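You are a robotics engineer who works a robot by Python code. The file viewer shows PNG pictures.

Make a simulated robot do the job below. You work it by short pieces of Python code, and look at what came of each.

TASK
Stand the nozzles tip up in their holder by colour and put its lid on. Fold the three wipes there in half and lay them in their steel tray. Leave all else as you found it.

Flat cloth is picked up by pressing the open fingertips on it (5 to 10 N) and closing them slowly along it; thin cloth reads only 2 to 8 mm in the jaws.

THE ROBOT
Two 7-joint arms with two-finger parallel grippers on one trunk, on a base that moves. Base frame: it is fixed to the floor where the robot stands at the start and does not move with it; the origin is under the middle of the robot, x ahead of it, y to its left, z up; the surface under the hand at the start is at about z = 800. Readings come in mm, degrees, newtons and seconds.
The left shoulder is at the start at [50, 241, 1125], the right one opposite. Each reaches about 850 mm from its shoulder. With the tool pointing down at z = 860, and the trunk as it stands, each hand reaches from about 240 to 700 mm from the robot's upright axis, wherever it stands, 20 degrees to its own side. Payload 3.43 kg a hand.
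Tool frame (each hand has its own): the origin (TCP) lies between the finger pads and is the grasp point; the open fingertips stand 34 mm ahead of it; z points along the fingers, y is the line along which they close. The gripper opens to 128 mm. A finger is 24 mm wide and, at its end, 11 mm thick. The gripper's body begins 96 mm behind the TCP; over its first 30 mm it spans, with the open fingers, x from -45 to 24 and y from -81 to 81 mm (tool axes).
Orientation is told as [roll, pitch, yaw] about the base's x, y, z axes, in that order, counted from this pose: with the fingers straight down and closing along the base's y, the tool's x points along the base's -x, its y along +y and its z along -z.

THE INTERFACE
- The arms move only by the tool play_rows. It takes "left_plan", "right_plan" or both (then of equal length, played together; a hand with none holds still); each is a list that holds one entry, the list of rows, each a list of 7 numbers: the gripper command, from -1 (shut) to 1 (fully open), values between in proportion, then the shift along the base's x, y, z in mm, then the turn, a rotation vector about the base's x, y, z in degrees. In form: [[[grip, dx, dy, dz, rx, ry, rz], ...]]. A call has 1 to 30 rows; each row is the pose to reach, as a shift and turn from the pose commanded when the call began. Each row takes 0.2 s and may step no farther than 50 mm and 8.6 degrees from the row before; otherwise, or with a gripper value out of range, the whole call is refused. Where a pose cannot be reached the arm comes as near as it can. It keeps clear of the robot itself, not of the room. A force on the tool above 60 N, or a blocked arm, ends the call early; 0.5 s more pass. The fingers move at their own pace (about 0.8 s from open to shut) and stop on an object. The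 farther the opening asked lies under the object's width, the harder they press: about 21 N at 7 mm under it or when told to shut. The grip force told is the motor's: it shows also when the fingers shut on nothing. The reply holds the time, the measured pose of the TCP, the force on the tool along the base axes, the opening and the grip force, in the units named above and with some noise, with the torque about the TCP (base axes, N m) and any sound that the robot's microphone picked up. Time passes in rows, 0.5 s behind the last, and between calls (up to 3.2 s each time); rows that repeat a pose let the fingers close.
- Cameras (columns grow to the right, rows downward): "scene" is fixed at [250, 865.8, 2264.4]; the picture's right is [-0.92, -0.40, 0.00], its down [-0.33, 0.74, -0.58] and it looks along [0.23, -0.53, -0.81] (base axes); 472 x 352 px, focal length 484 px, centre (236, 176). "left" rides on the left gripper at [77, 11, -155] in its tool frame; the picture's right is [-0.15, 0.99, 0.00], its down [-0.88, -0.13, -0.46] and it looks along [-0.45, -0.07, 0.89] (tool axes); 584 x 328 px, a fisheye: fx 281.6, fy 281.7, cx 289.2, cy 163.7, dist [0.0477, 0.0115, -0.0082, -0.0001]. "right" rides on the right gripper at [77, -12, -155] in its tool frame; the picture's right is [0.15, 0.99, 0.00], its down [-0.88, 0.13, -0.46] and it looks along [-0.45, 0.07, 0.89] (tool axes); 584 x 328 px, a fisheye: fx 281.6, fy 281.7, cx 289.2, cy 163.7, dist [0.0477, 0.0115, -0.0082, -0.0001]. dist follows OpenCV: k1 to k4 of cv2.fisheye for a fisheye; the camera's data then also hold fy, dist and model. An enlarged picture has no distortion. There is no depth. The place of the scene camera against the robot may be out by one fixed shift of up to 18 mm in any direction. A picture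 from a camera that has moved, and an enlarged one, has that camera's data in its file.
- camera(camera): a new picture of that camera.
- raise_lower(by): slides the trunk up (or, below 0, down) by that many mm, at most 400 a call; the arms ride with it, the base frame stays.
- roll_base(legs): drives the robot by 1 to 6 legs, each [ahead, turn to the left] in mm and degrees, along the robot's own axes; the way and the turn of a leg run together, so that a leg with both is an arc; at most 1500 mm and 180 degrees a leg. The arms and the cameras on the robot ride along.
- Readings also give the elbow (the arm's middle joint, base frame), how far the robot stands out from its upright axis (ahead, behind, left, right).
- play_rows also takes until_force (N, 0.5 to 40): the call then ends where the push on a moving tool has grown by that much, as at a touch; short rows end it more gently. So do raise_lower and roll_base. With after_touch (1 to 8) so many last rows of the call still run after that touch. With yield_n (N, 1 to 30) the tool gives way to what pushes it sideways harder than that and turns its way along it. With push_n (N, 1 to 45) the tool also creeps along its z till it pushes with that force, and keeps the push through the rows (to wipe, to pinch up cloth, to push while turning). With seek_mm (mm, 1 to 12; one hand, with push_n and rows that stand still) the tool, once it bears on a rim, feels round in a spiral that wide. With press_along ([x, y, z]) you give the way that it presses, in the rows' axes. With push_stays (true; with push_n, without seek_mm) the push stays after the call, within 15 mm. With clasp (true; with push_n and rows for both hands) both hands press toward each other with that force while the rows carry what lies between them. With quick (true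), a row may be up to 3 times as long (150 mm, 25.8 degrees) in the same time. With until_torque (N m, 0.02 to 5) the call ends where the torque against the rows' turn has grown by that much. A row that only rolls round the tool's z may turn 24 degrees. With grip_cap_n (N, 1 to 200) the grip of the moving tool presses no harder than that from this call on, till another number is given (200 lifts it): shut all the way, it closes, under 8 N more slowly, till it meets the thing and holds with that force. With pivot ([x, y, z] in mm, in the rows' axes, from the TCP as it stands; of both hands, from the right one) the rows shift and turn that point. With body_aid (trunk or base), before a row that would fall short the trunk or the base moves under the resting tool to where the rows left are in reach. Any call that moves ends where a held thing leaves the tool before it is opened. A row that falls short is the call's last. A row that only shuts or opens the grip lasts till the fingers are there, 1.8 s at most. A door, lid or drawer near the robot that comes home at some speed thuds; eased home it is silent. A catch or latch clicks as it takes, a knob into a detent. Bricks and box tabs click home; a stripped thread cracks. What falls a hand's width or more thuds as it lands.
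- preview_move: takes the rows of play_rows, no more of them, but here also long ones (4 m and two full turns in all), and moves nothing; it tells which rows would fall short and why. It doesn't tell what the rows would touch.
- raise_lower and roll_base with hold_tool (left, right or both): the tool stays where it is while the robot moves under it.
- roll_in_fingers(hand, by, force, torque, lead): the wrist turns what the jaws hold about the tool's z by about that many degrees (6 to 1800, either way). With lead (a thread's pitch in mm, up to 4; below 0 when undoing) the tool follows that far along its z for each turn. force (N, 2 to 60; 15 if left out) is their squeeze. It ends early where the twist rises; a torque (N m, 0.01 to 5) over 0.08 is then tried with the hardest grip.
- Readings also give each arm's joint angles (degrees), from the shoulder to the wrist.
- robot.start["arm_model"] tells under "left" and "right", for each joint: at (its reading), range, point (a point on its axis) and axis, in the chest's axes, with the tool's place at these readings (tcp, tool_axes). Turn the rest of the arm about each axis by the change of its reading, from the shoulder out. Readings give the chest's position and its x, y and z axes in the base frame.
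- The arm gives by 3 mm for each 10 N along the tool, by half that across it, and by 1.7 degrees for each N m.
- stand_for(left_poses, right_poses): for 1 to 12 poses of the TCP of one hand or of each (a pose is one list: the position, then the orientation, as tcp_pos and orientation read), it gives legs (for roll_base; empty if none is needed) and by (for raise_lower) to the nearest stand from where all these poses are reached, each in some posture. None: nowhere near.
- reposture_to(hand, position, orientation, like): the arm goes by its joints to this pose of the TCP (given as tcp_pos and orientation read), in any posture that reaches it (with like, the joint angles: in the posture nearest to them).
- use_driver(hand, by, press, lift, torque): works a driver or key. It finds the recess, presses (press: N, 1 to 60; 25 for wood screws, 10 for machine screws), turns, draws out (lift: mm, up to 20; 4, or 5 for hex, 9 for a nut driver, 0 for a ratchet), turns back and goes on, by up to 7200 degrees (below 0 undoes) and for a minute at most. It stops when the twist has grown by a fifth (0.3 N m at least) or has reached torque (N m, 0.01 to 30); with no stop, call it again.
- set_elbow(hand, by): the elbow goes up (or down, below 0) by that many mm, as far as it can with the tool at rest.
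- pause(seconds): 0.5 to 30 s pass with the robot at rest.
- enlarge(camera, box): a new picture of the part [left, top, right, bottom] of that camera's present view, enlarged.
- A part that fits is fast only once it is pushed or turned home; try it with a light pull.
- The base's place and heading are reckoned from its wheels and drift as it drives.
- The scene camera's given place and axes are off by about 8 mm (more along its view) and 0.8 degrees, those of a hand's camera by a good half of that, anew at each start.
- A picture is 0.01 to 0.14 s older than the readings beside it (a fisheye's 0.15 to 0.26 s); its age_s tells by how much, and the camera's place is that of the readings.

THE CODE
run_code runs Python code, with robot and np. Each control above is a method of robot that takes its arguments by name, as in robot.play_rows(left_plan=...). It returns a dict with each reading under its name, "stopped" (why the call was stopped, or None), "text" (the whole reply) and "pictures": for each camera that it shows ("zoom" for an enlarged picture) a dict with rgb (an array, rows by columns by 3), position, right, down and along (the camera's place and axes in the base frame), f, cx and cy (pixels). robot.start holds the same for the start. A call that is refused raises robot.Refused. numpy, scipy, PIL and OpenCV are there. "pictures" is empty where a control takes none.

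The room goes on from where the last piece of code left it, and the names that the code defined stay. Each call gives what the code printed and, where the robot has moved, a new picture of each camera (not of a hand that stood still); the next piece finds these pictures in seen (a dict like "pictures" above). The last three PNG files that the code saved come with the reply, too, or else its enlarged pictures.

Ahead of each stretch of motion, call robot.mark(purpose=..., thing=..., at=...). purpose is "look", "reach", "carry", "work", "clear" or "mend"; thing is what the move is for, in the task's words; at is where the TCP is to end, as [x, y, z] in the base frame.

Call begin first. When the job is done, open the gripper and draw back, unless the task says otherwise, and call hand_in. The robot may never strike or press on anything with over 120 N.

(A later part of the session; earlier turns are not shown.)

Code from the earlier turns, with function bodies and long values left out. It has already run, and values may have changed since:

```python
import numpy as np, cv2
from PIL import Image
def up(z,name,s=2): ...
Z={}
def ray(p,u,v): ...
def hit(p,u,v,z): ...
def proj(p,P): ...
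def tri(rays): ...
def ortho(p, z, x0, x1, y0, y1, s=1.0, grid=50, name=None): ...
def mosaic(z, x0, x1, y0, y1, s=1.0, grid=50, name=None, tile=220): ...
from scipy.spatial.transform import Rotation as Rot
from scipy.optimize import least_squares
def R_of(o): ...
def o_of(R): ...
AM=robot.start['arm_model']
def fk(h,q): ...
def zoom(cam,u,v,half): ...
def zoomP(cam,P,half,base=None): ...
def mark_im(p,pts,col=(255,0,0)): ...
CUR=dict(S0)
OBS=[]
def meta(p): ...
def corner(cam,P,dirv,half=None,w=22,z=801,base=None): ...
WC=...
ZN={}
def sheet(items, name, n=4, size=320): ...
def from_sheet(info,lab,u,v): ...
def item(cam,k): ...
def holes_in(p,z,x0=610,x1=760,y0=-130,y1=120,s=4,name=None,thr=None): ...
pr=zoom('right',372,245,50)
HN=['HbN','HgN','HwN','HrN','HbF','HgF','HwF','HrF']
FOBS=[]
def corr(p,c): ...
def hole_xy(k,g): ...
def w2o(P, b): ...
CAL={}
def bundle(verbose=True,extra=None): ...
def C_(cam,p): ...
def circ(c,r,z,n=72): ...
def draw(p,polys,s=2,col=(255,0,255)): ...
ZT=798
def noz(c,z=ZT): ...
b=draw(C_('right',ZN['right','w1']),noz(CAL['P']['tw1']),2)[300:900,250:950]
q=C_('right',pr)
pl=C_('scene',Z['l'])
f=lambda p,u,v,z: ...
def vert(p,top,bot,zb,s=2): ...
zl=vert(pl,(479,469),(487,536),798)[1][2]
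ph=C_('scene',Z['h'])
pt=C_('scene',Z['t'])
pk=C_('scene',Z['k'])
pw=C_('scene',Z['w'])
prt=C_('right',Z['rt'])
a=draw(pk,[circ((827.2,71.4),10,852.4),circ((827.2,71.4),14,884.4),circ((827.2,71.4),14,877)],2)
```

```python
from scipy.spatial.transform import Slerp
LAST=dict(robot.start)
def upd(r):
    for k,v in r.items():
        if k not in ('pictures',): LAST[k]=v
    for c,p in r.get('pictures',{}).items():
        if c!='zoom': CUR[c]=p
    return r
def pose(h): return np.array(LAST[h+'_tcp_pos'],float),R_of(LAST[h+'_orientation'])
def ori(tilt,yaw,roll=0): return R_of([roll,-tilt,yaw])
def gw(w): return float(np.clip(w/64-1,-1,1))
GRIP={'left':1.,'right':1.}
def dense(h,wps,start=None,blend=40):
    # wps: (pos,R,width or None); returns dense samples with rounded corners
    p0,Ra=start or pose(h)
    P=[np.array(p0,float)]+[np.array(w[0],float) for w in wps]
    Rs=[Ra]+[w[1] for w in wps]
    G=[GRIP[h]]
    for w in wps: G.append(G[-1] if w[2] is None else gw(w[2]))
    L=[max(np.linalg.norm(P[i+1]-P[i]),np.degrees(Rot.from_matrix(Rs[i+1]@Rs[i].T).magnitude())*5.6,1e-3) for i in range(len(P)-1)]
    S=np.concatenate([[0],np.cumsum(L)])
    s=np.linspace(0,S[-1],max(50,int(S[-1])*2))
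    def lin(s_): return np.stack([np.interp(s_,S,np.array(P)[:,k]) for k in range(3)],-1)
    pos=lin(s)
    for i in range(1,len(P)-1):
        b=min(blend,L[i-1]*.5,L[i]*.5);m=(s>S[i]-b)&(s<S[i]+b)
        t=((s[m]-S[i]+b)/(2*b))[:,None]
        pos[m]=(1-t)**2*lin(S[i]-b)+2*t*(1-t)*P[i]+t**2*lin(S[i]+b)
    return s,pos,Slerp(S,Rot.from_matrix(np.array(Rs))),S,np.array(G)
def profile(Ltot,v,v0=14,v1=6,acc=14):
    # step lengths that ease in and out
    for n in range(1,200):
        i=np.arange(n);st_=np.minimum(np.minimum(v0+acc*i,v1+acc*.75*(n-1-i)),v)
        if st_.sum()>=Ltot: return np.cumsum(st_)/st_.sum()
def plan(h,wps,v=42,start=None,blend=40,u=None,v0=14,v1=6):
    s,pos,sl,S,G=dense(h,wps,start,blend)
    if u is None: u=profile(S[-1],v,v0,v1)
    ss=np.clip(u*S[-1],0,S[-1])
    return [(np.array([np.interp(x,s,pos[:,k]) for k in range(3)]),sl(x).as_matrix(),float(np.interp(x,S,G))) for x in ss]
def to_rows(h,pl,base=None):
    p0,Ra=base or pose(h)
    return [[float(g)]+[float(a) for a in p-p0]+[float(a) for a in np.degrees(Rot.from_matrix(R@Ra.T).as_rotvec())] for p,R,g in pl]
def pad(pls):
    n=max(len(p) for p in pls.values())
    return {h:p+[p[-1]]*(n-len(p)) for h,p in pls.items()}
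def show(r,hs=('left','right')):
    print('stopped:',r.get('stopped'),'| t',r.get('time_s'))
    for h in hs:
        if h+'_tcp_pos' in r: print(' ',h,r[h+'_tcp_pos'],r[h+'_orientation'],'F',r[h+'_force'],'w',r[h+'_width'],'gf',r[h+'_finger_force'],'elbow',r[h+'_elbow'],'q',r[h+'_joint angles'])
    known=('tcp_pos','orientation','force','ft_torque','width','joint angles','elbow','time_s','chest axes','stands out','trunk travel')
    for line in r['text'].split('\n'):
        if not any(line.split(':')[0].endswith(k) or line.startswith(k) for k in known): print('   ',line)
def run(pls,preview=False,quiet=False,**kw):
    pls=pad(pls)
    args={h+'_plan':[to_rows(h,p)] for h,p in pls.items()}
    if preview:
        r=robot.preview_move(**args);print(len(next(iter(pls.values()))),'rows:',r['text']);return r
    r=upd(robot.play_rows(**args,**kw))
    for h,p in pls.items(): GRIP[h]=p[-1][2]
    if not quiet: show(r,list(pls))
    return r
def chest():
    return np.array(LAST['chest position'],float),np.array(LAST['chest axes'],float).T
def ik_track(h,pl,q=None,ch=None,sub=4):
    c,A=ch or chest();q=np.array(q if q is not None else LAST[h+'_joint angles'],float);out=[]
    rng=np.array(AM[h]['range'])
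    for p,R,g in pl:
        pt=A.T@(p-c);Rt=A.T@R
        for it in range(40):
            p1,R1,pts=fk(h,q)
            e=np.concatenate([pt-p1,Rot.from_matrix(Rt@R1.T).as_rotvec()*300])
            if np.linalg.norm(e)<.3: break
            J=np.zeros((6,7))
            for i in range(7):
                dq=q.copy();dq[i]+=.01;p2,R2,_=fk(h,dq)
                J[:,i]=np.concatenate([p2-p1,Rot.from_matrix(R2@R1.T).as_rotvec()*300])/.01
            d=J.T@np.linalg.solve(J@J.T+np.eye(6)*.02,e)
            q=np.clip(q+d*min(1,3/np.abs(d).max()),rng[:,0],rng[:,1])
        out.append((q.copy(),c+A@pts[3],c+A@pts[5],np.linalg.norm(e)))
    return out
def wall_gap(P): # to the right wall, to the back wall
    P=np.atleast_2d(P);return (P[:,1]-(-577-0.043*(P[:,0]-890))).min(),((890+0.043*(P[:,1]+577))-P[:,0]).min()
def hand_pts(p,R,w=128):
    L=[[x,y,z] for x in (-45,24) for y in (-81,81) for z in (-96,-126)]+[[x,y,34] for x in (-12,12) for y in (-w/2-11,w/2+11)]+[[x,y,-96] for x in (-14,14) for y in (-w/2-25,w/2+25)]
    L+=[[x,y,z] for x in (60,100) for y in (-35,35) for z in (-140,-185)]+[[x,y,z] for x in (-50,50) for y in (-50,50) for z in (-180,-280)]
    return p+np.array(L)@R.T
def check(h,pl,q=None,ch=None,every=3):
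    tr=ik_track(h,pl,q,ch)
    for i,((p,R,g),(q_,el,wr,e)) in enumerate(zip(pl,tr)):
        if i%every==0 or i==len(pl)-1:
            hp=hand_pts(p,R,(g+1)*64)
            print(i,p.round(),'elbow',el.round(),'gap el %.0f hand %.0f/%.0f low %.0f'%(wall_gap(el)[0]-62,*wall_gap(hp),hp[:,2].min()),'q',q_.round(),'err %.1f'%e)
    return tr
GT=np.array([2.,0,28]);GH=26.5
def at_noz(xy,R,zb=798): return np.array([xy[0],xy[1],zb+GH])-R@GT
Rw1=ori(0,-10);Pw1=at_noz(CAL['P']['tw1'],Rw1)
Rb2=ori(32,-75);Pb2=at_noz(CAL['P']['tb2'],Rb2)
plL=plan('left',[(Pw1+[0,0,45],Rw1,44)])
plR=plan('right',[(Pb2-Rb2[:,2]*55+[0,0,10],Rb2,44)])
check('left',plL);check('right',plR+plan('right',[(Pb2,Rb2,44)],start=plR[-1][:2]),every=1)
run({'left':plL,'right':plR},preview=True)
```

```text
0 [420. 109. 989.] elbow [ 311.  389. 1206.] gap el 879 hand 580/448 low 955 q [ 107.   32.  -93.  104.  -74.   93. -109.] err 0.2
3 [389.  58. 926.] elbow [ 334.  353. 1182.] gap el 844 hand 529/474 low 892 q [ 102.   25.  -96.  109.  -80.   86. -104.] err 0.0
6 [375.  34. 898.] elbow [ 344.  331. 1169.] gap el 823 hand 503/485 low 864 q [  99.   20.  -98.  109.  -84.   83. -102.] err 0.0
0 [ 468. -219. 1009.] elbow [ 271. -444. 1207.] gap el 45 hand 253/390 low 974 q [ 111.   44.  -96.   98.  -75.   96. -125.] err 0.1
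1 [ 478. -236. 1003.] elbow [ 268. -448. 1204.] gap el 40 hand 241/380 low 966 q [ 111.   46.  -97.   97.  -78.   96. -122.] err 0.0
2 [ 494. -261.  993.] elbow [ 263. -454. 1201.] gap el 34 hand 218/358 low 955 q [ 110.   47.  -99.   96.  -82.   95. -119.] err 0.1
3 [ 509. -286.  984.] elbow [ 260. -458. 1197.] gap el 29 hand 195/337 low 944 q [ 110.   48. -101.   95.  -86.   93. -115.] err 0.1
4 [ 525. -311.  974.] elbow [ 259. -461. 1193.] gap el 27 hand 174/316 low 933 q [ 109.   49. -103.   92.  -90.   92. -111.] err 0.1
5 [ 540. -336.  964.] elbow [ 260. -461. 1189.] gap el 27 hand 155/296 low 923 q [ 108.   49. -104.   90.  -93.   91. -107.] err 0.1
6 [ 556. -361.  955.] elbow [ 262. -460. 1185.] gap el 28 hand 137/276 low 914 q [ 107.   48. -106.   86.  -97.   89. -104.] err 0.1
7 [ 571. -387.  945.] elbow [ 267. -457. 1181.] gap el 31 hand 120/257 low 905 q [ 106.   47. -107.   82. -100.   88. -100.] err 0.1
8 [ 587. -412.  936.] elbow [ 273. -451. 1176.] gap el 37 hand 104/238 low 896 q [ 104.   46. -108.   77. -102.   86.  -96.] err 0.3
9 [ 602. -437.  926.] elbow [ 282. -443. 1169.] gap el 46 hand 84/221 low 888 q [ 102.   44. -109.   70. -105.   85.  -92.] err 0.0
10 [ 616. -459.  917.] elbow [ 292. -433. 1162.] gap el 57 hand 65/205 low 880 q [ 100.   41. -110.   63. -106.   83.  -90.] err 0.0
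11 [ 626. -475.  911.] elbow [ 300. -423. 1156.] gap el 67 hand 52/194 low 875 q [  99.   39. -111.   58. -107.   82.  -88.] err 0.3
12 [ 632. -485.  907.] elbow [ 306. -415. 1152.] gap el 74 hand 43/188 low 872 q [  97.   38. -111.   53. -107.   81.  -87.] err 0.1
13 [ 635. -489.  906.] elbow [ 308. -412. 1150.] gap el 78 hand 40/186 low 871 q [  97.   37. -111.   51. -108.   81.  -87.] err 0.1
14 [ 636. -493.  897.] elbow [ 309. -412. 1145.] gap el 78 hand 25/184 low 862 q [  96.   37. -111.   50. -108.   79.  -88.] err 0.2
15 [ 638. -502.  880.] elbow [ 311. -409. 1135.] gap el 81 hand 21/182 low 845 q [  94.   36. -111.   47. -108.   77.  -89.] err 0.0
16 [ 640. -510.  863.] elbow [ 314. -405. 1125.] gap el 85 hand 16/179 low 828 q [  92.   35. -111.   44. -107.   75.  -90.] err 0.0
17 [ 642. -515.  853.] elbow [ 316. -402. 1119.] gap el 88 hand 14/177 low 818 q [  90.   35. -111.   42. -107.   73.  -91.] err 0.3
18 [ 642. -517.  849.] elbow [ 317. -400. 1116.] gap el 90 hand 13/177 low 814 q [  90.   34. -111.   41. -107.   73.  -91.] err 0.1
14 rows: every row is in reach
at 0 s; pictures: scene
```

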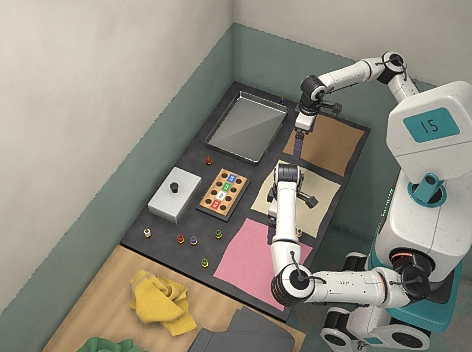

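```python
Rb2=ori(32,-80);Pb2=at_noz(CAL['P']['tb2'],Rb2)
plL=plan('left',[(Pw1+[0,0,40],Rw1,44)],v=30)
plR=plan('right',[((560,-260,985),ori(14,-25),90),((615,-400,935),ori(27,-62),50)],v1=14)
tr=check('right',plR,every=2)
robot.mark(purpose='reach',thing='white nozzle between the wipes and blue nozzle by the wall',at=[float(a) for a in Pw1])
r=run({'left':plL,'right':plR})
```

```text
0 [ 471. -215. 1010.] elbow [ 273. -441. 1207.] gap el 47 hand 257/388 low 976 q [ 111.   44.  -96.   97.  -75.   96. -125.] err 0.1
2 [ 510. -235.  999.] elbow [ 275. -441. 1204.] gap el 48 hand 242/348 low 963 q [ 110.   44.  -98.   94.  -82.   92. -119.] err 0.1
4 [ 555. -261.  985.] elbow [ 279. -437. 1198.] gap el 51 hand 218/299 low 949 q [ 109.   43. -101.   89.  -89.   88. -110.] err 0.1
6 [ 578. -307.  968.] elbow [ 280. -438. 1192.] gap el 50 hand 184/265 low 931 q [ 107.   43. -104.   85.  -95.   86. -102.] err 0.1
8 [ 598. -357.  951.] elbow [ 284. -437. 1184.] gap el 52 hand 152/237 low 914 q [ 106.   43. -107.   79. -101.   85.  -93.] err 0.1
10 [ 612. -392.  938.] elbow [ 290. -431. 1177.] gap el 58 hand 131/219 low 902 q [ 104.   41. -109.   73. -104.   84.  -88.] err 0.0
11 [ 615. -400.  935.] elbow [ 292. -429. 1175.] gap el 60 hand 124/214 low 899 q [ 103.   41. -109.   71. -104.   84.  -87.] err 0.2
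stopped: None | t 3.1
  left [375.0, 33.7, 892.7] [0.2, 0.0, -10.1] F [0.8, -0.3, 0.4] w 43.8 gf 0.0 elbow [345.0, 330.0, 1163.0] q [97.8, 20.3, -97.6, 109.2, -84.7, 83.3, -102.0]
  right [615.4, -399.9, 935.0] [-0.1, -27.0, -61.9] F [-1.7, -0.1, 0.2] w 49.0 gf 0.1 elbow [293.0, -429.0, 1173.0] q [102.6, 40.7, -108.2, 71.1, -104.9, 84.7, -87.1]
    left joints allow a turn about the tool's z of: [70.0, -310.0]
    right joints allow a turn about the tool's z of: [260.0, -80.0]
    robot x, y, heading: [1.5, 0.2, 0.0]
    chest position: [0.0, -0.0, 1125.2]
at 3 s; pictures: scene, right, left
```

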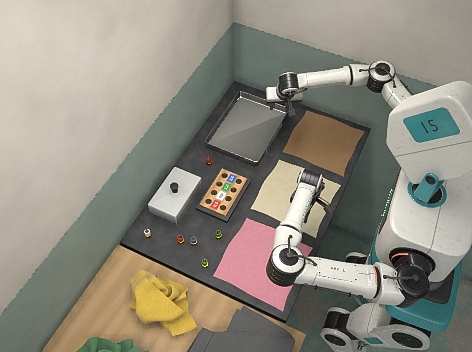

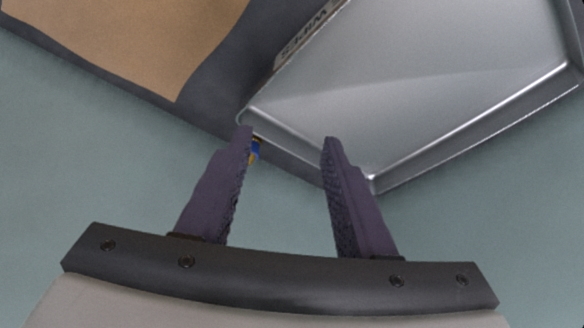

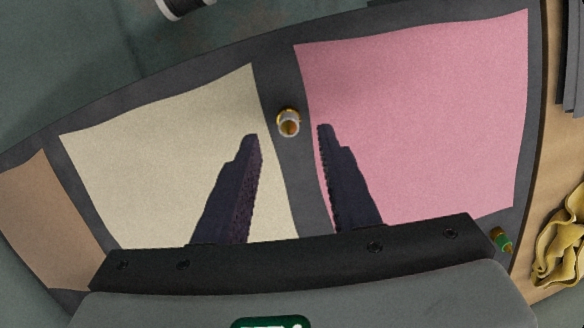

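```python
for c in seen: CUR[c]=seen[c]
STAND=0
def odo(P): 
    B=CAL['B'];return w2o(np.array(P,float),B[min(STAND,len(B)-1)])
def noz(c,z=ZT): return [circ(c,11,z),circ(c,11,z+14),circ(c,9,z+32),circ(c,1.2,z+46)]
def look(cam,P,half=24):
    p=zoomP(cam,P,half,C_(cam,CUR[cam]));return p
def tipfind(cam,p,P,w=4.):
    # brightest small disc near the predicted tip
    q=C_(cam,p);im=ortho(q,P[2],P[0]-w,P[0]+w,P[1]-w,P[1]+w,20,0)
    return im
pa=look('left',odo(CAL['P']['tw1'])-[0,0,15]);pb=look('right',odo(CAL['P']['tb2'])-[0,0,15])
Image.fromarray(np.hstack([draw(C_('left',pa),noz(CAL['P']['tw1']),1),draw(C_('right',pb),noz(CAL['P']['tb2']),1)])).save('a.png')
print(proj(C_('left',pa),CAL['P']['tw1']),proj(C_('right',pb),CAL['P']['tb2'])+[584,0])
for cam,ks in (('left',['pFL','pNL','pNR','cFR','cNL','cNR','bNL']),('right',['bFR']),('scene',['cFR','bFR'])):
    for k in ks:
        P=CAL['P'][k].copy();P[2]=801
        if cam=='scene': P[1]+=10
        p,uv,Q,im=corner(cam,P,WC[k][2:],w=16)
        X=hit(C_(cam,p),*uv,799.1);d=X-CAL['P'][k];print(cam,k,d.round(1))
        if np.abs(d).max()<3: OBS.append((cam,meta(p),uv,k,0))
```

```text
[[293.3 345.7]] [[867.5 376.8]]
left pFL [0.8 0.4 0. ]
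left pNL [-0.5 -0.7  0. ]
left pNR [-0.3 -0.   0. ]
left cFR [ 14.7 -26.6   0. ]
left cNL [-0.3 -0.2  0. ]
left cNR [-0.1 -0.4  0. ]
left bNL [-0.4 -0.7  0. ]
right bFR [-1.1 -5.7  0. ]
scene cFR [-0.1  0.   0. ]
scene bFR [-0.4 -0.3  0. ]
at 3 s; pictures: a.png
```

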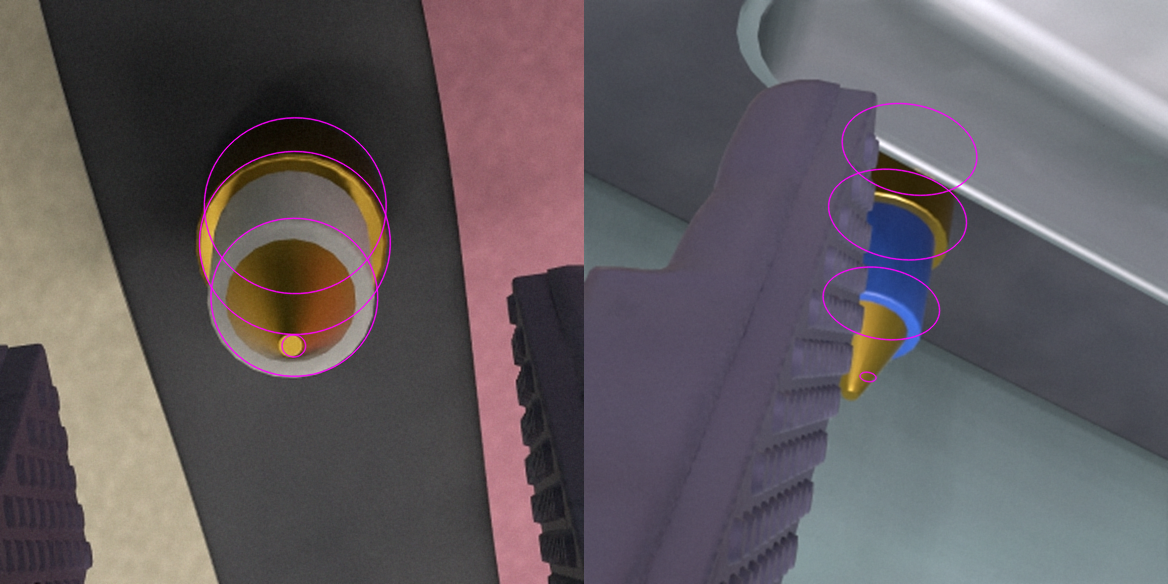

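```python
OBS.append(('left',meta(pa),np.array([291.5,345.5]),'tw1',0))
pb2=look('right',odo(CAL['P']['tb2'])-[0,0,15])
print(meta(pb),meta(pb2),sep='\n')
print(meta(CUR['right']))
P=CAL['P']['bFR'].copy();P[2]=801
p,uv,Q,im=corner('right',P,WC['bFR'][2:],w=16)
print(hit(C_('right',p),*uv,799.1)-CAL['P']['bFR'])
Image.fromarray(np.hstack([draw(C_('right',pb2),noz(CAL['P']['tb2']),1),draw(C_('right',p),[circ(CAL['P']['bFR'],1,799.1)],1)])).save('a.png')
```

```text
{'position': array([ 538.5, -281.8, 1038.6]), 'right': array([ 0.8,  0.6, -0.1]), 'down': array([ 0.4, -0.4,  0.8]), 'along': array([ 0.4, -0.7, -0.6]), 'f': 2178.6, 'cx': 576.0, 'cy': 384.3, 'age_s': 0.211}
{'position': array([ 538.5, -281.8, 1038.6]), 'right': array([ 0.8,  0.6, -0.1]), 'down': array([ 0.4, -0.4,  0.8]), 'along': array([ 0.4, -0.7, -0.6]), 'f': 2178.6, 'cx': 576.0, 'cy': 384.3, 'age_s': 0.211}
{'position': array([ 538.5, -281.8, 1038.6]), 'right': array([ 0.8,  0.6, -0.1]), 'down': array([ 0.4, -0.4,  0.8]), 'along': array([ 0.4, -0.7, -0.6]), 'f': 281.6, 'cx': 289.2, 'cy': 163.7, 'fy': 281.7, 'dist': array([ 0.,  0., -0., -0.]), 'model': 'fisheye', 'age_s': 0.211}
[-1.1 -5.7  0. ]
at 3 s; pictures: a.png
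```

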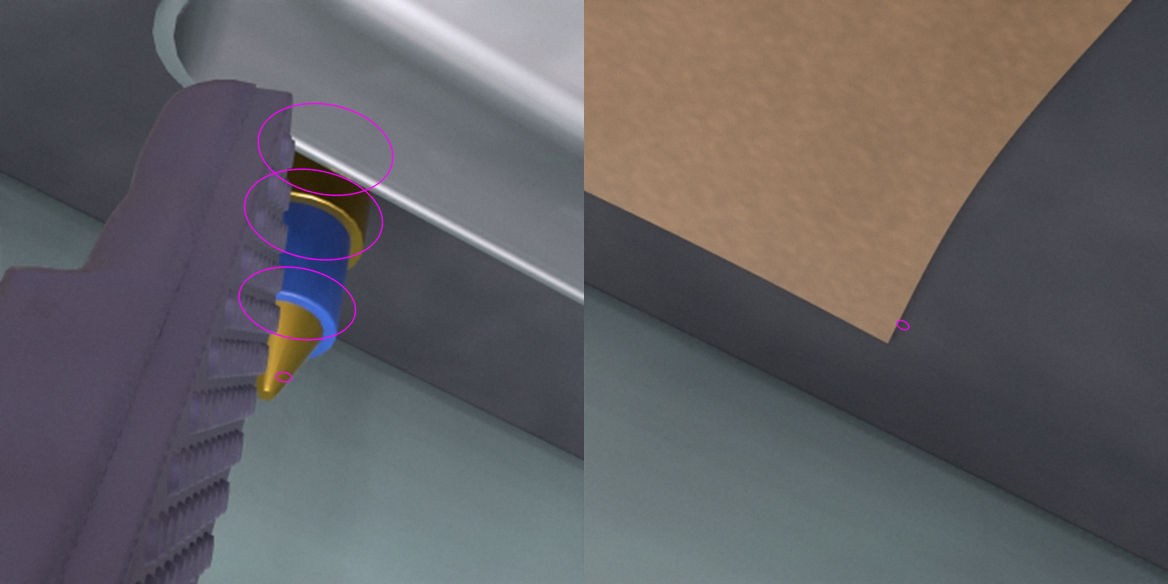

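```python
def fresh(*cams):
    for c in cams:
        r=robot.camera(camera=c);upd(r)
    return r
r=fresh('right','left');print(r['text'])
pb2=look('right',odo(CAL['P']['tb2'])-[0,0,15]);print(meta(pb2))
pa=look('left',odo(CAL['P']['tw1'])-[0,0,15])
p,uv,Q,im=corner('right',P,WC['bFR'][2:],w=16)
print(hit(C_('right',p),*uv,799.1)-CAL['P']['bFR'])
Image.fromarray(np.hstack([draw(C_('right',pb2),noz(CAL['P']['tb2']),1),draw(C_('left',pa),noz(CAL['P']['tw1']),1)])).save('a.png')
```

```text
taken
{'position': array([ 538.5, -281.8, 1038.6]), 'right': array([ 0.8,  0.6, -0.1]), 'down': array([ 0.4, -0.4,  0.8]), 'along': array([ 0.4, -0.7, -0.6]), 'f': 2178.6, 'cx': 576.0, 'cy': 384.3, 'age_s': 0.211}
[-1.1 -5.7  0. ]
at 3 s; pictures: a.png
```

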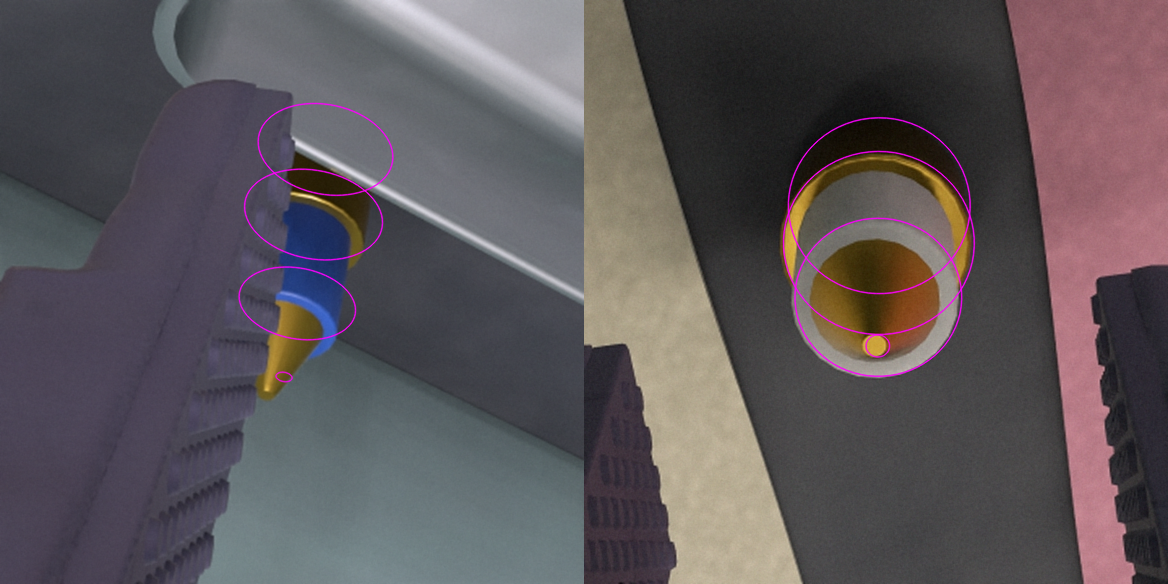

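```python
def profile(Ltot,v,v0=14,v1=2,acc=14):
    tail=[v1,v1+5,v1+14,v1+26,v1+40,99]
    for n in range(1,200):
        i=np.arange(n);st_=np.minimum(np.minimum(v0+acc*i,np.array([tail[min(5,n-1-k)] for k in i])),v)
        if st_.sum()>=Ltot: return np.cumsum(st_)/st_.sum()
def plan(h,wps,v=42,start=None,blend=40,u=None,v0=14,v1=1.5):
    s,pos,sl,S,G=dense(h,wps,start,blend)
    if u is None: u=profile(S[-1],v,v0,v1)
    ss=np.clip(u*S[-1],0,S[-1])
    return [(np.array([np.interp(x,s,pos[:,k]) for k in range(3)]),sl(x).as_matrix(),float(np.interp(x,S,G))) for x in ss]
def grip_rows(pl_or_h,w,n=3):
    if isinstance(pl_or_h,str): p,R=pose(pl_or_h)
    else: p,R,_=pl_or_h[-1]
    return [(p,R,gw(w))]*n
plL=plan('left',[(Pw1,Rw1,36)],v=12,v0=6)
plR=plan('right',[(Pb2-Rb2[:,2]*40+[0,0,10],Rb2,36)],v=35)
check('right',plR)
r=run({'left':plL,'right':plR})
pb2=look('right',odo(CAL['P']['tb2'])-[0,0,15],30)
pa=look('left',odo(CAL['P']['tw1'])-[0,0,15],40)
Image.fromarray(np.hstack([draw(C_('right',pb2),noz(CAL['P']['tb2']),1),draw(C_('left',pa),noz(CAL['P']['tw1']),1)])).save('a.png')
```

```text
0 [ 618. -410.  930.] elbow [ 294. -428. 1170.] gap el 62 hand 115/210 low 895 q [ 102.   40. -109.   69. -105.   84.  -87.] err 0.3
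3 [ 635. -478.  901.] elbow [ 313. -404. 1147.] gap el 86 hand 53/184 low 866 q [  96.   35. -110.   50. -107.   82.  -86.] err 0.0
6 [ 640. -496.  893.] elbow [ 321. -392. 1137.] gap el 98 hand 37/177 low 858 q [  94.   33. -110.   42. -106.   81.  -87.] err 0.0
stopped: None | t 4.9
  left [374.6, 34.3, 852.3] [-0.1, -0.3, -10.1] F [2.0, 0.0, 2.5] w 37.8 gf 0.2 elbow [347.0, 329.0, 1145.0] q [94.7, 20.1, -101.8, 109.4, -89.4, 78.8, -101.3]
  right [639.7, -496.0, 893.0] [-0.1, -31.8, -80.0] F [-1.3, 0.3, -0.9] w 35.8 gf 0.1 elbow [321.0, -392.0, 1136.0] q [93.9, 32.5, -109.9, 41.5, -106.5, 80.8, -87.5]
    left joints allow a turn about the tool's z of: [70.0, -270.0]
    right joints allow a turn about the tool's z of: [260.0, -80.0]
    robot x, y, heading: [1.5, 0.2, 0.0]
    chest position: [0.1, 0.1, 1125.0]
at 5 s; pictures: scene, right, left, a.png
```

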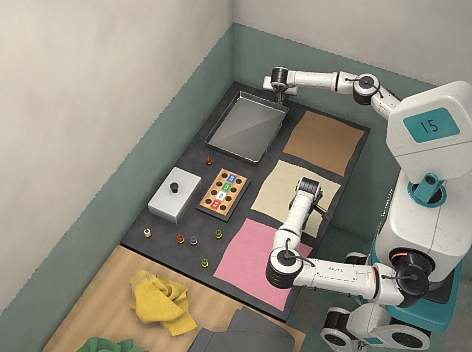

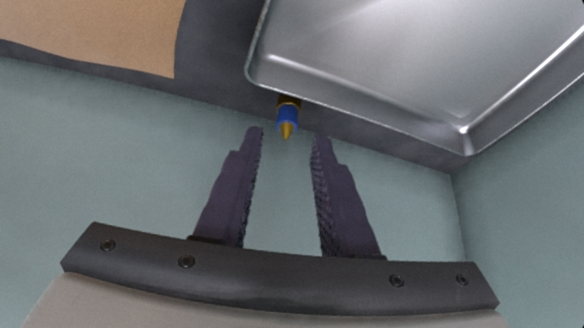

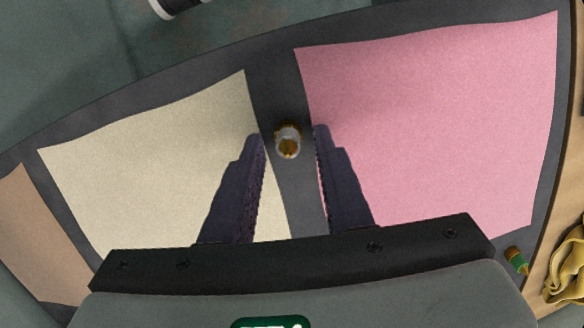

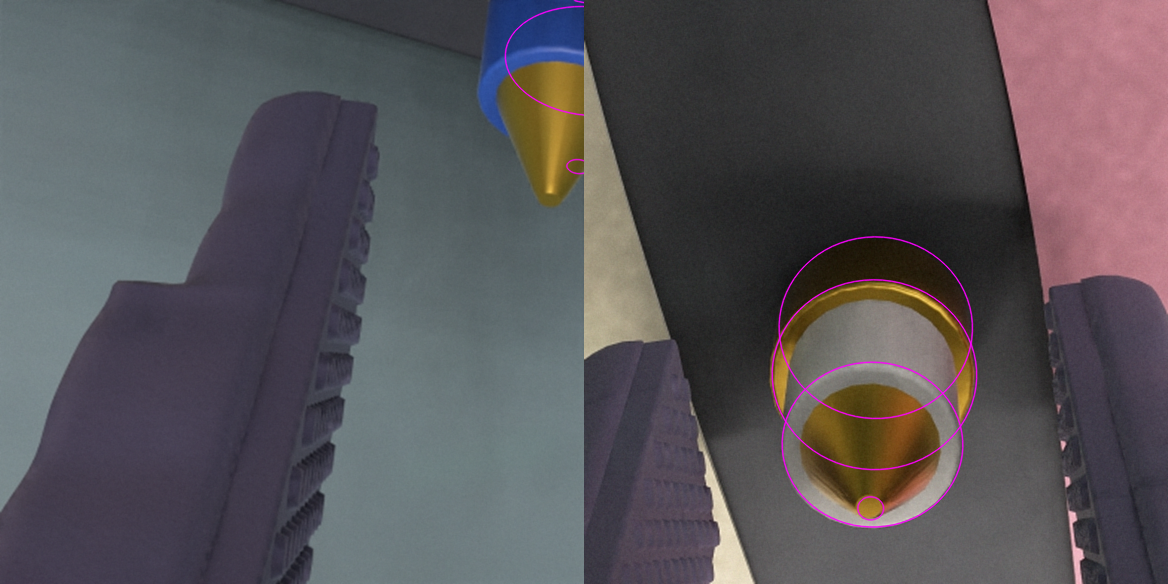

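```python
fresh('right','left')
# earlier right view (mid way)
OBS.append(('right',meta(pb),np.array([267.,394.5]),'tb2',0))
OBS.append(('right',meta(p),uv,'bFR',0))
OBS.append(('left',meta(pa),np.array([869.5-584,508.]),'tw1',0))
pb2=look('right',odo(CAL['P']['tb2'])-[0,0,15],30)
p,uv,Q,im=corner('right',P,WC['bFR'][2:],w=16)
print(hit(C_('right',p),*uv,799.1)-CAL['P']['bFR'])
Image.fromarray(np.hstack([draw(C_('right',pb2),noz(CAL['P']['tb2']),1),draw(C_('right',p),[circ(CAL['P']['bFR'],1,799.1),circ(hit(C_('right',p),*uv,799.1),1,799.1)],1)])).save('a.png')
```

```text
[-2.7 -6.1  0. ]
at 5 s; pictures: a.png
```

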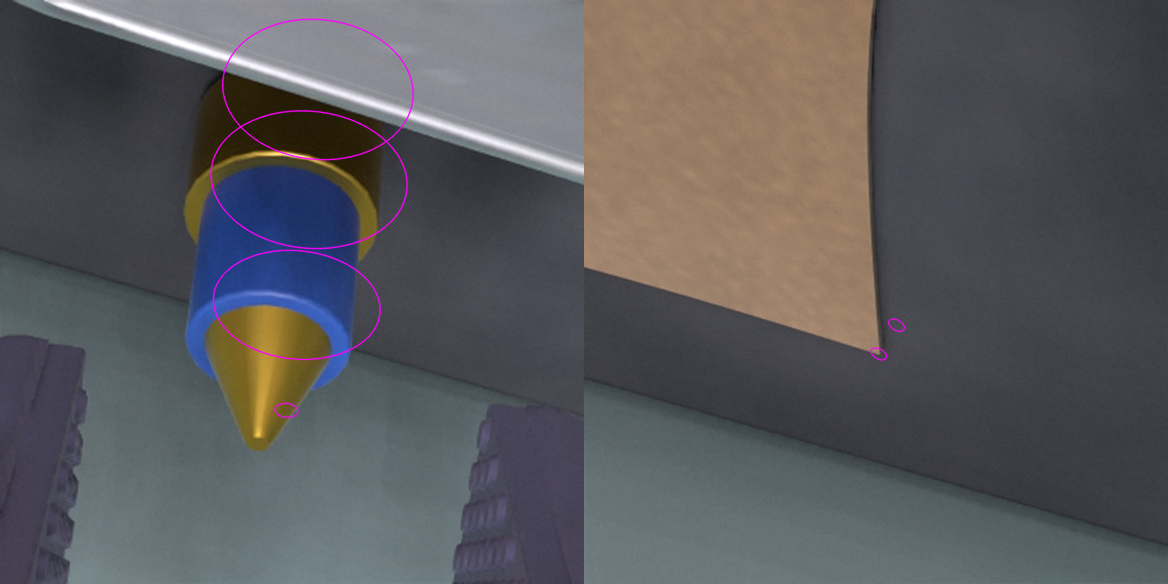

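```python
OBS.append(('right',meta(pb2),np.array([258.5,443.5]),'tb2',0))
OBS.append(('right',meta(p),uv,'bFR',0))
np.set_printoptions(suppress=True,precision=2,linewidth=160)
bundle(1)
Image.fromarray(np.hstack([draw(C_('right',pb2),noz(CAL['P']['tb2'],CAL['x'][19]-46),1),draw(C_('left',pa),noz(CAL['P']['tw1'],CAL['x'][19]-46),1)])).save('a.png')
```

```text
left pNL 0 [0.91 0.15]
scene [-1.44 -7.92 -6.12  0.14  0.21 -0.16]
left [ 1.65 -3.03 -7.91 -0.42 -0.47 -0.13]
right [ 2.17 -1.62 -1.45  0.18 -0.36  0.33]
z [802.11 846.82 829.94] [1.74 1.7  1.61] grid [675.91 -13.48  -2.72  41.97  57.95] [0.68 0.51 0.16 0.15 0.28] finger [11.7 32.3] B []
tb1 [688.7 205.  846.8]; tb2 [ 643.8 -532.   846.8]; tg1 [622.3 148.9 846.8]; tg2 [618.5 263.4 846.8]; tr1 [731.6 217.4 846.8]; tr2 [ 788.  -124.4  846.8]; tw1 [372.5  34.5 846.8]; tw2 [845.3 242.6 846.8]; HbN [644.  -75.  829.9]; HgN [646.  -33.1 829.9]; HwN [648.    8.9 829.9]; HrN [650.   50.8 829.9]; HbF [701.9 -77.7 829.9]; HgF [703.9 -35.8 829.9]; HwF [705.8   6.1 829.9]; HrF [707.8  48.  829.9];
at 5 s; pictures: a.png
```

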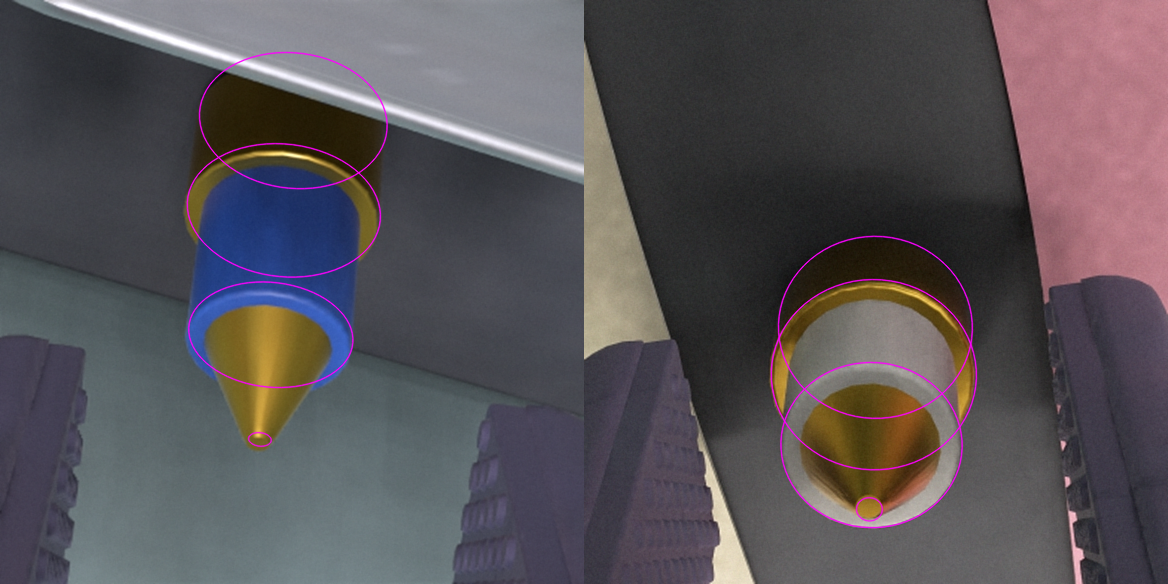

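```python
import inspect
FSIG=3.0
def bundle(verbose=True,extra=None):
    names=sorted({o[3] for o in OBS if o[3][0]!='H'})
    ns=max(o[4] for o in OBS)
    x0=[0]*18+[801,847,829]+[676,-13,-2.7,42,58]+[11.5,33]+[0]*(3*ns)
    off=len(x0)
    for k in names:
        o=[o for o in OBS if o[3]==k][0]
        x0+=list(hit(o[1],*o[2],847 if k[0]=='t' else 801)[:2])
    def unpack(x):
        C={'scene':x[0:6],'left':x[6:12],'right':x[12:18]}
        Pt={k:np.array([x[off+2*i],x[off+2*i+1],x[19] if k[0]=='t' else x[18]]) for i,k in enumerate(names)}
        for k in HN: Pt[k]=np.append(hole_xy(k,x[21:26]),x[20])
        B=[np.zeros(3)]+[x[28+3*i:31+3*i] for i in range(ns)]
        return C,Pt,B
    def res(x,show=False):
        C,Pt,B=unpack(x);r=[]
        for cam,p,uv,k,s in OBS:
            q=corr(p,C[cam]);P=Pt[k] if cam=='scene' else w2o(Pt[k],B[s])
            d=(P-q['position'])@q['along']
            e=(proj(q,P)[0]-uv)/p['f']*d
            sg=0.4 if k[0] in 'tH' else 0.8
            r+=list(e/sg)
            if show and np.abs(e).max()>show: print('   ',cam,k,s,e.round(2))
        for h,p,uv,sx,sy,T,R in FOBS:
            q=corr(p,C[h]);P=T+R@np.array([sx*x[26],sy*64,x[27]])
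            e=(proj(q,P)[0]-uv)/p['f']*190
            r+=list(e/.4)
            if show and np.abs(e).max()>show: print('   finger',h,sx,sy,e.round(2))
        r+=list(x[0:3]/12)+list(x[3:6]/.6)
        for o in (6,12): r+=list(x[o:o+3]/3.5)+list(x[o+3:o+6]/.35)
        r+=[(x[27]-34)/FSIG,(x[18]-801)/8]
        for b in B[1:]: r+=[b[0]/8,b[1]/8,b[2]/1.]
        if extra: r+=extra(x)
        return np.array(r)
    s=least_squares(res,np.array(x0,float),x_scale=1.0)
    C,Pt,B=unpack(s.x)
    CAL.update(C=C,P=Pt,B=B,x=s.x)
    if verbose:
        res(s.x,0.7)
        sd=np.sqrt(np.diag(np.linalg.inv(s.jac.T@s.jac)))
        for k in C: print(k,C[k].round(2))
        print('cost',round(s.cost,1),'z',s.x[18:21].round(2),sd[18:21].round(2),'grid',s.x[21:26].round(2),'finger',s.x[26:28].round(2),sd[26:28].round(2),'B',np.round(B[1:],2))
        for k in Pt:
            if k[0] in 'tH' or verbose==2: print(k,Pt[k].round(1),end='; ')
        print()
bundle(1)
```

```text
left pNL 0 [0.83 0.08]
scene [ -2.19 -11.1   -7.13   0.07   0.24  -0.19]
left [ 1.51 -1.65 -9.99 -0.38 -0.44 -0.14]
right [ 1.79 -0.12 -2.99  0.23 -0.29  0.32]
cost 20.1 z [804.52 849.17 832.08] [1.33 1.29 1.21] grid [675.9  -13.38  -2.71  41.94  57.9 ] finger [11.66 29.54] [0.17 1.26] B []
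tb1 [688.6 205.1 849.2]; tb2 [ 643.6 -530.9  849.2]; tg1 [622.3 149.  849.2]; tg2 [618.5 263.5 849.2]; tr1 [731.5 217.4 849.2]; tr2 [ 787.8 -123.9  849.2]; tw1 [372.7  34.5 849.2]; tw2 [845.1 242.7 849.2]; HbN [644.  -74.9 832.1]; HgN [646.  -33.  832.1]; HwN [648.    8.9 832.1]; HrN [650.   50.8 832.1]; HbF [701.8 -77.6 832.1]; HgF [703.8 -35.7 832.1]; HwF [705.8   6.2 832.1]; HrF [707.8  48.1 832.1];
at 5 s; pictures: none, as the robot has not moved
```

```python
FSIG=0.8;bundle(0);print(CAL['x'][18:28],CAL['P']['tb2'])
ZT=CAL['x'][19]-46;GT=np.array([2.,0,CAL['x'][27]-6])
def at_noz(xy,R,zb=None): return np.array([xy[0],xy[1],(ZT if zb is None else zb)+GH])-R@GT
Pb2=at_noz(CAL['P']['tb2'],Rb2)
plR=plan('right',[(Pb2,Rb2,34)],v=16,v0=8)
r=run({'right':plR},quiet=True)
show(r,['right'])
fresh('right')
pb2=look('right',odo(CAL['P']['tb2'])-[0,0,15],40)
Image.fromarray(draw(C_('right',pb2),noz(CAL['P']['tb2'],ZT),1)).save('a.png')
if r['stopped'] is None and np.linalg.norm(r['right_force'])<6:
    r=run({'left':grip_rows('left',18,1)+grip_rows('left',6,2),'right':grip_rows('right',18,1)+grip_rows('right',6,2)})
```

```text
[801.61 846.31 829.47 676.03 -13.67  -2.74  41.98  57.96  11.7   32.66] [ 643.92 -532.39  846.31]
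stopped: None | t 6.3
  right [641.7, -520.1, 851.0] [0.0, -32.3, -80.0] F [-0.5, 0.8, -0.2] w 35.8 gf 0.1 elbow [326.0, -384.0, 1110.0] q [88.3, 30.8, -109.8, 33.7, -106.5, 74.9, -90.5]
    right joints allow a turn about the tool's z of: [260.0, -80.0]
    robot x, y, heading: [1.5, 0.2, 0.0]
    chest position: [0.0, -0.0, 1125.0]
stopped: None | t 7.7
  left [374.6, 34.1, 852.5] [-0.2, -0.2, -10.1] F [0.6, 1.4, 0.8] w 16.6 gf 19.3 elbow [347.0, 329.0, 1145.0] q [94.7, 20.1, -101.7, 109.3, -89.4, 78.8, -101.3]
  right [641.2, -520.0, 851.1] [0.1, -32.2, -80.0] F [-0.2, 0.7, -0.5] w 16.6 gf 21.1 elbow [325.0, -386.0, 1111.0] q [88.5, 31.2, -109.9, 34.6, -106.6, 74.8, -90.1]
    left joints allow a turn about the tool's z of: [70.0, -270.0]
    right joints allow a turn about the tool's z of: [260.0, -80.0]
    robot x, y, heading: [1.5, 0.2, 0.0]
    chest position: [0.0, -0.0, 1125.0]
at 8 s; pictures: scene, right, left, a.png
```

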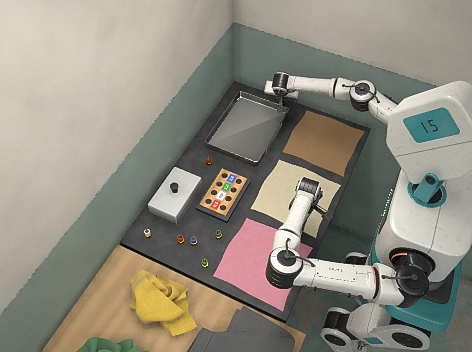

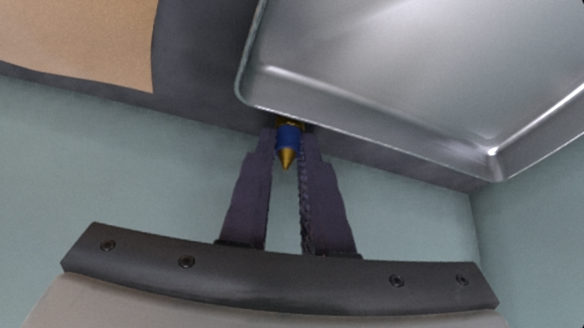

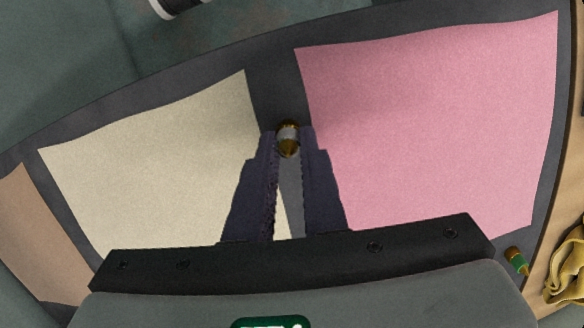

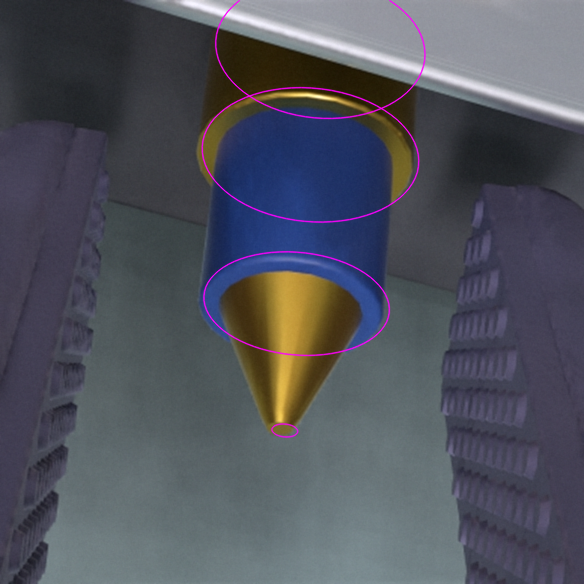

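```python
HELD={}
def note_held(h,k):
    p,R=pose(h);c=odo(CAL['P'][k]);b=R.T@(np.array([c[0],c[1],ZT])-p)
    ax=R.T@np.array([0,0,1.]);b=b-np.array([0,1.,0])*(b+ax*26)[1]
    HELD[h]=dict(k=k,b=b,ax=ax,R=R);print(h,k,'foot in tool',b,'axis',ax)
note_held('left','tw1');note_held('right','tb2')
pL,RL=pose('left');pR,RR=pose('right')
Rl=ori(0,-15);Rr=ori(32,-10)
plL=plan('left',[(pL+[0,0,45],RL,None),((584,6,915),Rl,None)],v=32)
plR=plan('right',[(pR+[0,6,60],RR,None),((625,-400,930),ori(32,-55),None),((560,-250,930),Rr,None)])
check('right',plR,every=2);check('left',plL,every=4)
robot.mark(purpose='carry',thing='white and blue nozzles to their holder',at=[706,6,870])
r=run({'left':plL,'right':plR})
```

```text
left tw1 foot in tool [ 2.19  0.09 52.18] axis [-0. -0. -1.]
right tb2 foot in tool [16.34 -0.04 49.74] axis [-0.53  0.   -0.85]
0 [ 641. -519.  864.] elbow [ 323. -389. 1119.] gap el 102 hand 17/175 low 829 q [  90.   32. -110.   36. -107.   76.  -90.] err 0.2
2 [ 639. -497.  913.] elbow [ 312. -406. 1149.] gap el 84 hand 38/181 low 878 q [  97.   36. -110.   47. -107.   81.  -89.] err 0.0
4 [ 629. -432.  925.] elbow [ 293. -430. 1166.] gap el 59 hand 103/204 low 890 q [ 101.   41. -110.   69. -110.   81.  -88.] err 0.0
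6 [ 614. -375.  930.] elbow [ 280. -444. 1174.] gap el 44 hand 142/236 low 895 q [ 104.   44. -110.   84. -112.   79.  -90.] err 0.0
8 [ 593. -327.  930.] elbow [ 267. -457. 1176.] gap el 31 hand 174/276 low 895 q [ 105.   48. -110.   96. -113.   76.  -94.] err 0.0
10 [ 573. -279.  930.] elbow [ 260. -464. 1177.] gap el 24 hand 210/299 low 895 q [ 106.   49. -109.  105. -114.   72. -100.] err 0.1
12 [ 562. -255.  930.] elbow [ 258. -466. 1177.] gap el 22 hand 230/312 low 895 q [ 106.   50. -109.  108. -114.   70. -104.] err 0.1
14 [ 560. -250.  930.] elbow [ 258. -466. 1177.] gap el 22 hand 234/314 low 895 q [ 106.   50. -109.  109. -114.   70. -105.] err 0.0
0 [375.  34. 865.] elbow [ 346.  330. 1152.] gap el 822 hand 503/486 low 831 q [  96.   20. -101.  110.  -88.   80. -102.] err 0.3
4 [453.  24. 904.] elbow [ 351.  306. 1164.] gap el 798 hand 495/405 low 870 q [  98.   16.  -97.   91.  -82.   85. -118.] err 0.1
8 [563.   9. 913.] elbow [ 359.  230. 1155.] gap el 722 hand 483/291 low 879 q [  96.    2.  -97.   53.  -81.   88. -143.] err 0.1
11 [584.   6. 915.] elbow [ 357.  203. 1151.] gap el 696 hand 481/270 low 881 q [  95.   -3.  -97.   42.  -81.   89. -150.] err 0.0
stopped: None | t 11.0
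  left [584.4, 6.2, 915.0] [0.0, 0.4, -14.9] F [0.4, -1.2, -0.3] w 16.6 gf 19.6 elbow [357.0, 201.0, 1149.0] q [94.9, -3.8, -95.6, 40.8, -82.2, 90.2, -150.7]
  right [560.5, -250.3, 929.2] [0.2, -32.0, -10.0] F [-0.5, -2.1, -1.7] w 16.6 gf 21.2 elbow [258.0, -465.0, 1180.0] q [106.7, 49.6, -110.2, 108.9, -113.4, 68.9, -104.7]
    left joints allow a turn about the tool's z of: [20.0, -320.0]
    right joints allow a turn about the tool's z of: [290.0, -70.0]
    robot x, y, heading: [1.5, 0.2, 0.0]
    chest position: [0.1, -0.1, 1125.0]
at 11 s; pictures: scene, right, left
```

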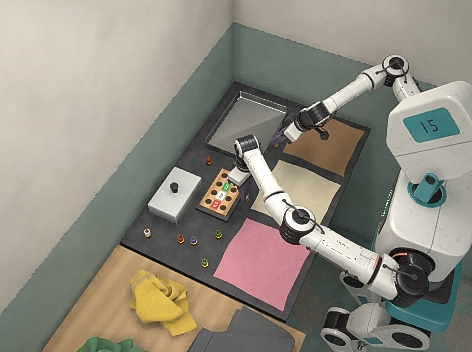

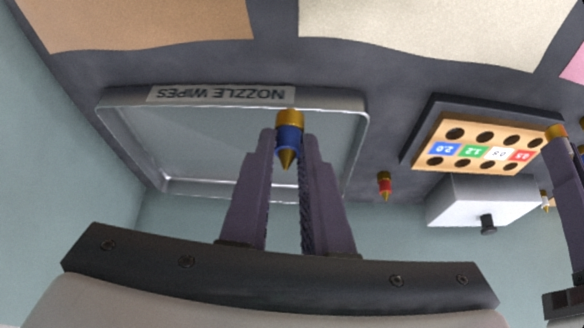

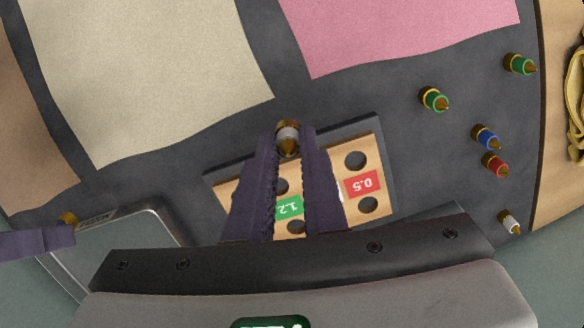

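```python
fresh('left','right')
def obs_holes(cam,keys=None,add=True,name=None,half=None,stand=None):
    zH=CAL['x'][20];out={};tiles=[]
    for k in keys or HN:
        P=CAL['P'][k] if cam=='scene' else odo(CAL['P'][k])
        base=C_(cam,CUR[cam]);d=np.linalg.norm(P-base['position'])
        u,v=proj(base,P)[0]
        if not(10<u<574 and 10<v<318): continue
        p=look(cam,P,half or max(20,282*24/d));q=C_(cam,p)
        hh=holes_in(q,zH,P[0]-22,P[0]+22,P[1]-22,P[1]+22,s=6,name='t.png')
        tiles.append(cv2.resize(np.array(Image.open('t.png')),(150,150)))
        if len(hh)==1:
            out[k]=hh[0];print(cam,k,'off',(hh[0][:2]-P[:2]).round(2),'dia',hh[0][2:].round(1))
            if add: OBS.append((cam,meta(p),proj(q,[hh[0][0],hh[0][1],zH])[0],k,STAND if stand is None else stand))
    import os
    if os.path.exists('t.png'): os.remove('t.png')
    if name and tiles: Image.fromarray(np.hstack(tiles)).save(name)
    return out
obs_holes('left',['HrN','HrF','HgF']);obs_holes('right',name='b.png')
def tipsheet(lst,name='a.png',w=14):
    items=[]
    for cam,k in lst:
        P=odo(CAL['P'][k]);p=look(cam,P,24);q=C_(cam,p)
        d=(P-q['position'])@q['along']
        items.append((cam+k,p,proj(q,P)[0],p['f']*w/d))
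    return sheet(items,name,n=4,size=240)
I3=tipsheet([('left',k) for k in ('tg1','tg2','tb1','tr1','tw2')]+[('right','tr2'),('right','tw2')])
```

```text
left HrN off [-1.85 -0.12] dia [23.3 23.4]
left HrF off [-2.26 -0.09] dia [23.3 23.3]
right HbN off [0.64 1.27] dia [23.5 23.6]
right HgN off [0.46 1.39] dia [23.4 23.6]
right HwN off [0.32 1.49] dia [23.3 23.6]
right HrN off [0.04 1.46] dia [23.2 23.6]
right HbF off [0.66 1.29] dia [23.4 23.6]
right HgF off [0.49 1.38] dia [23.3 23.5]
right HwF off [0.32 1.41] dia [23.2 23.5]
right HrF off [0.15 1.48] dia [23.2 23.5]
at 11 s; pictures: b.png, a.png
```

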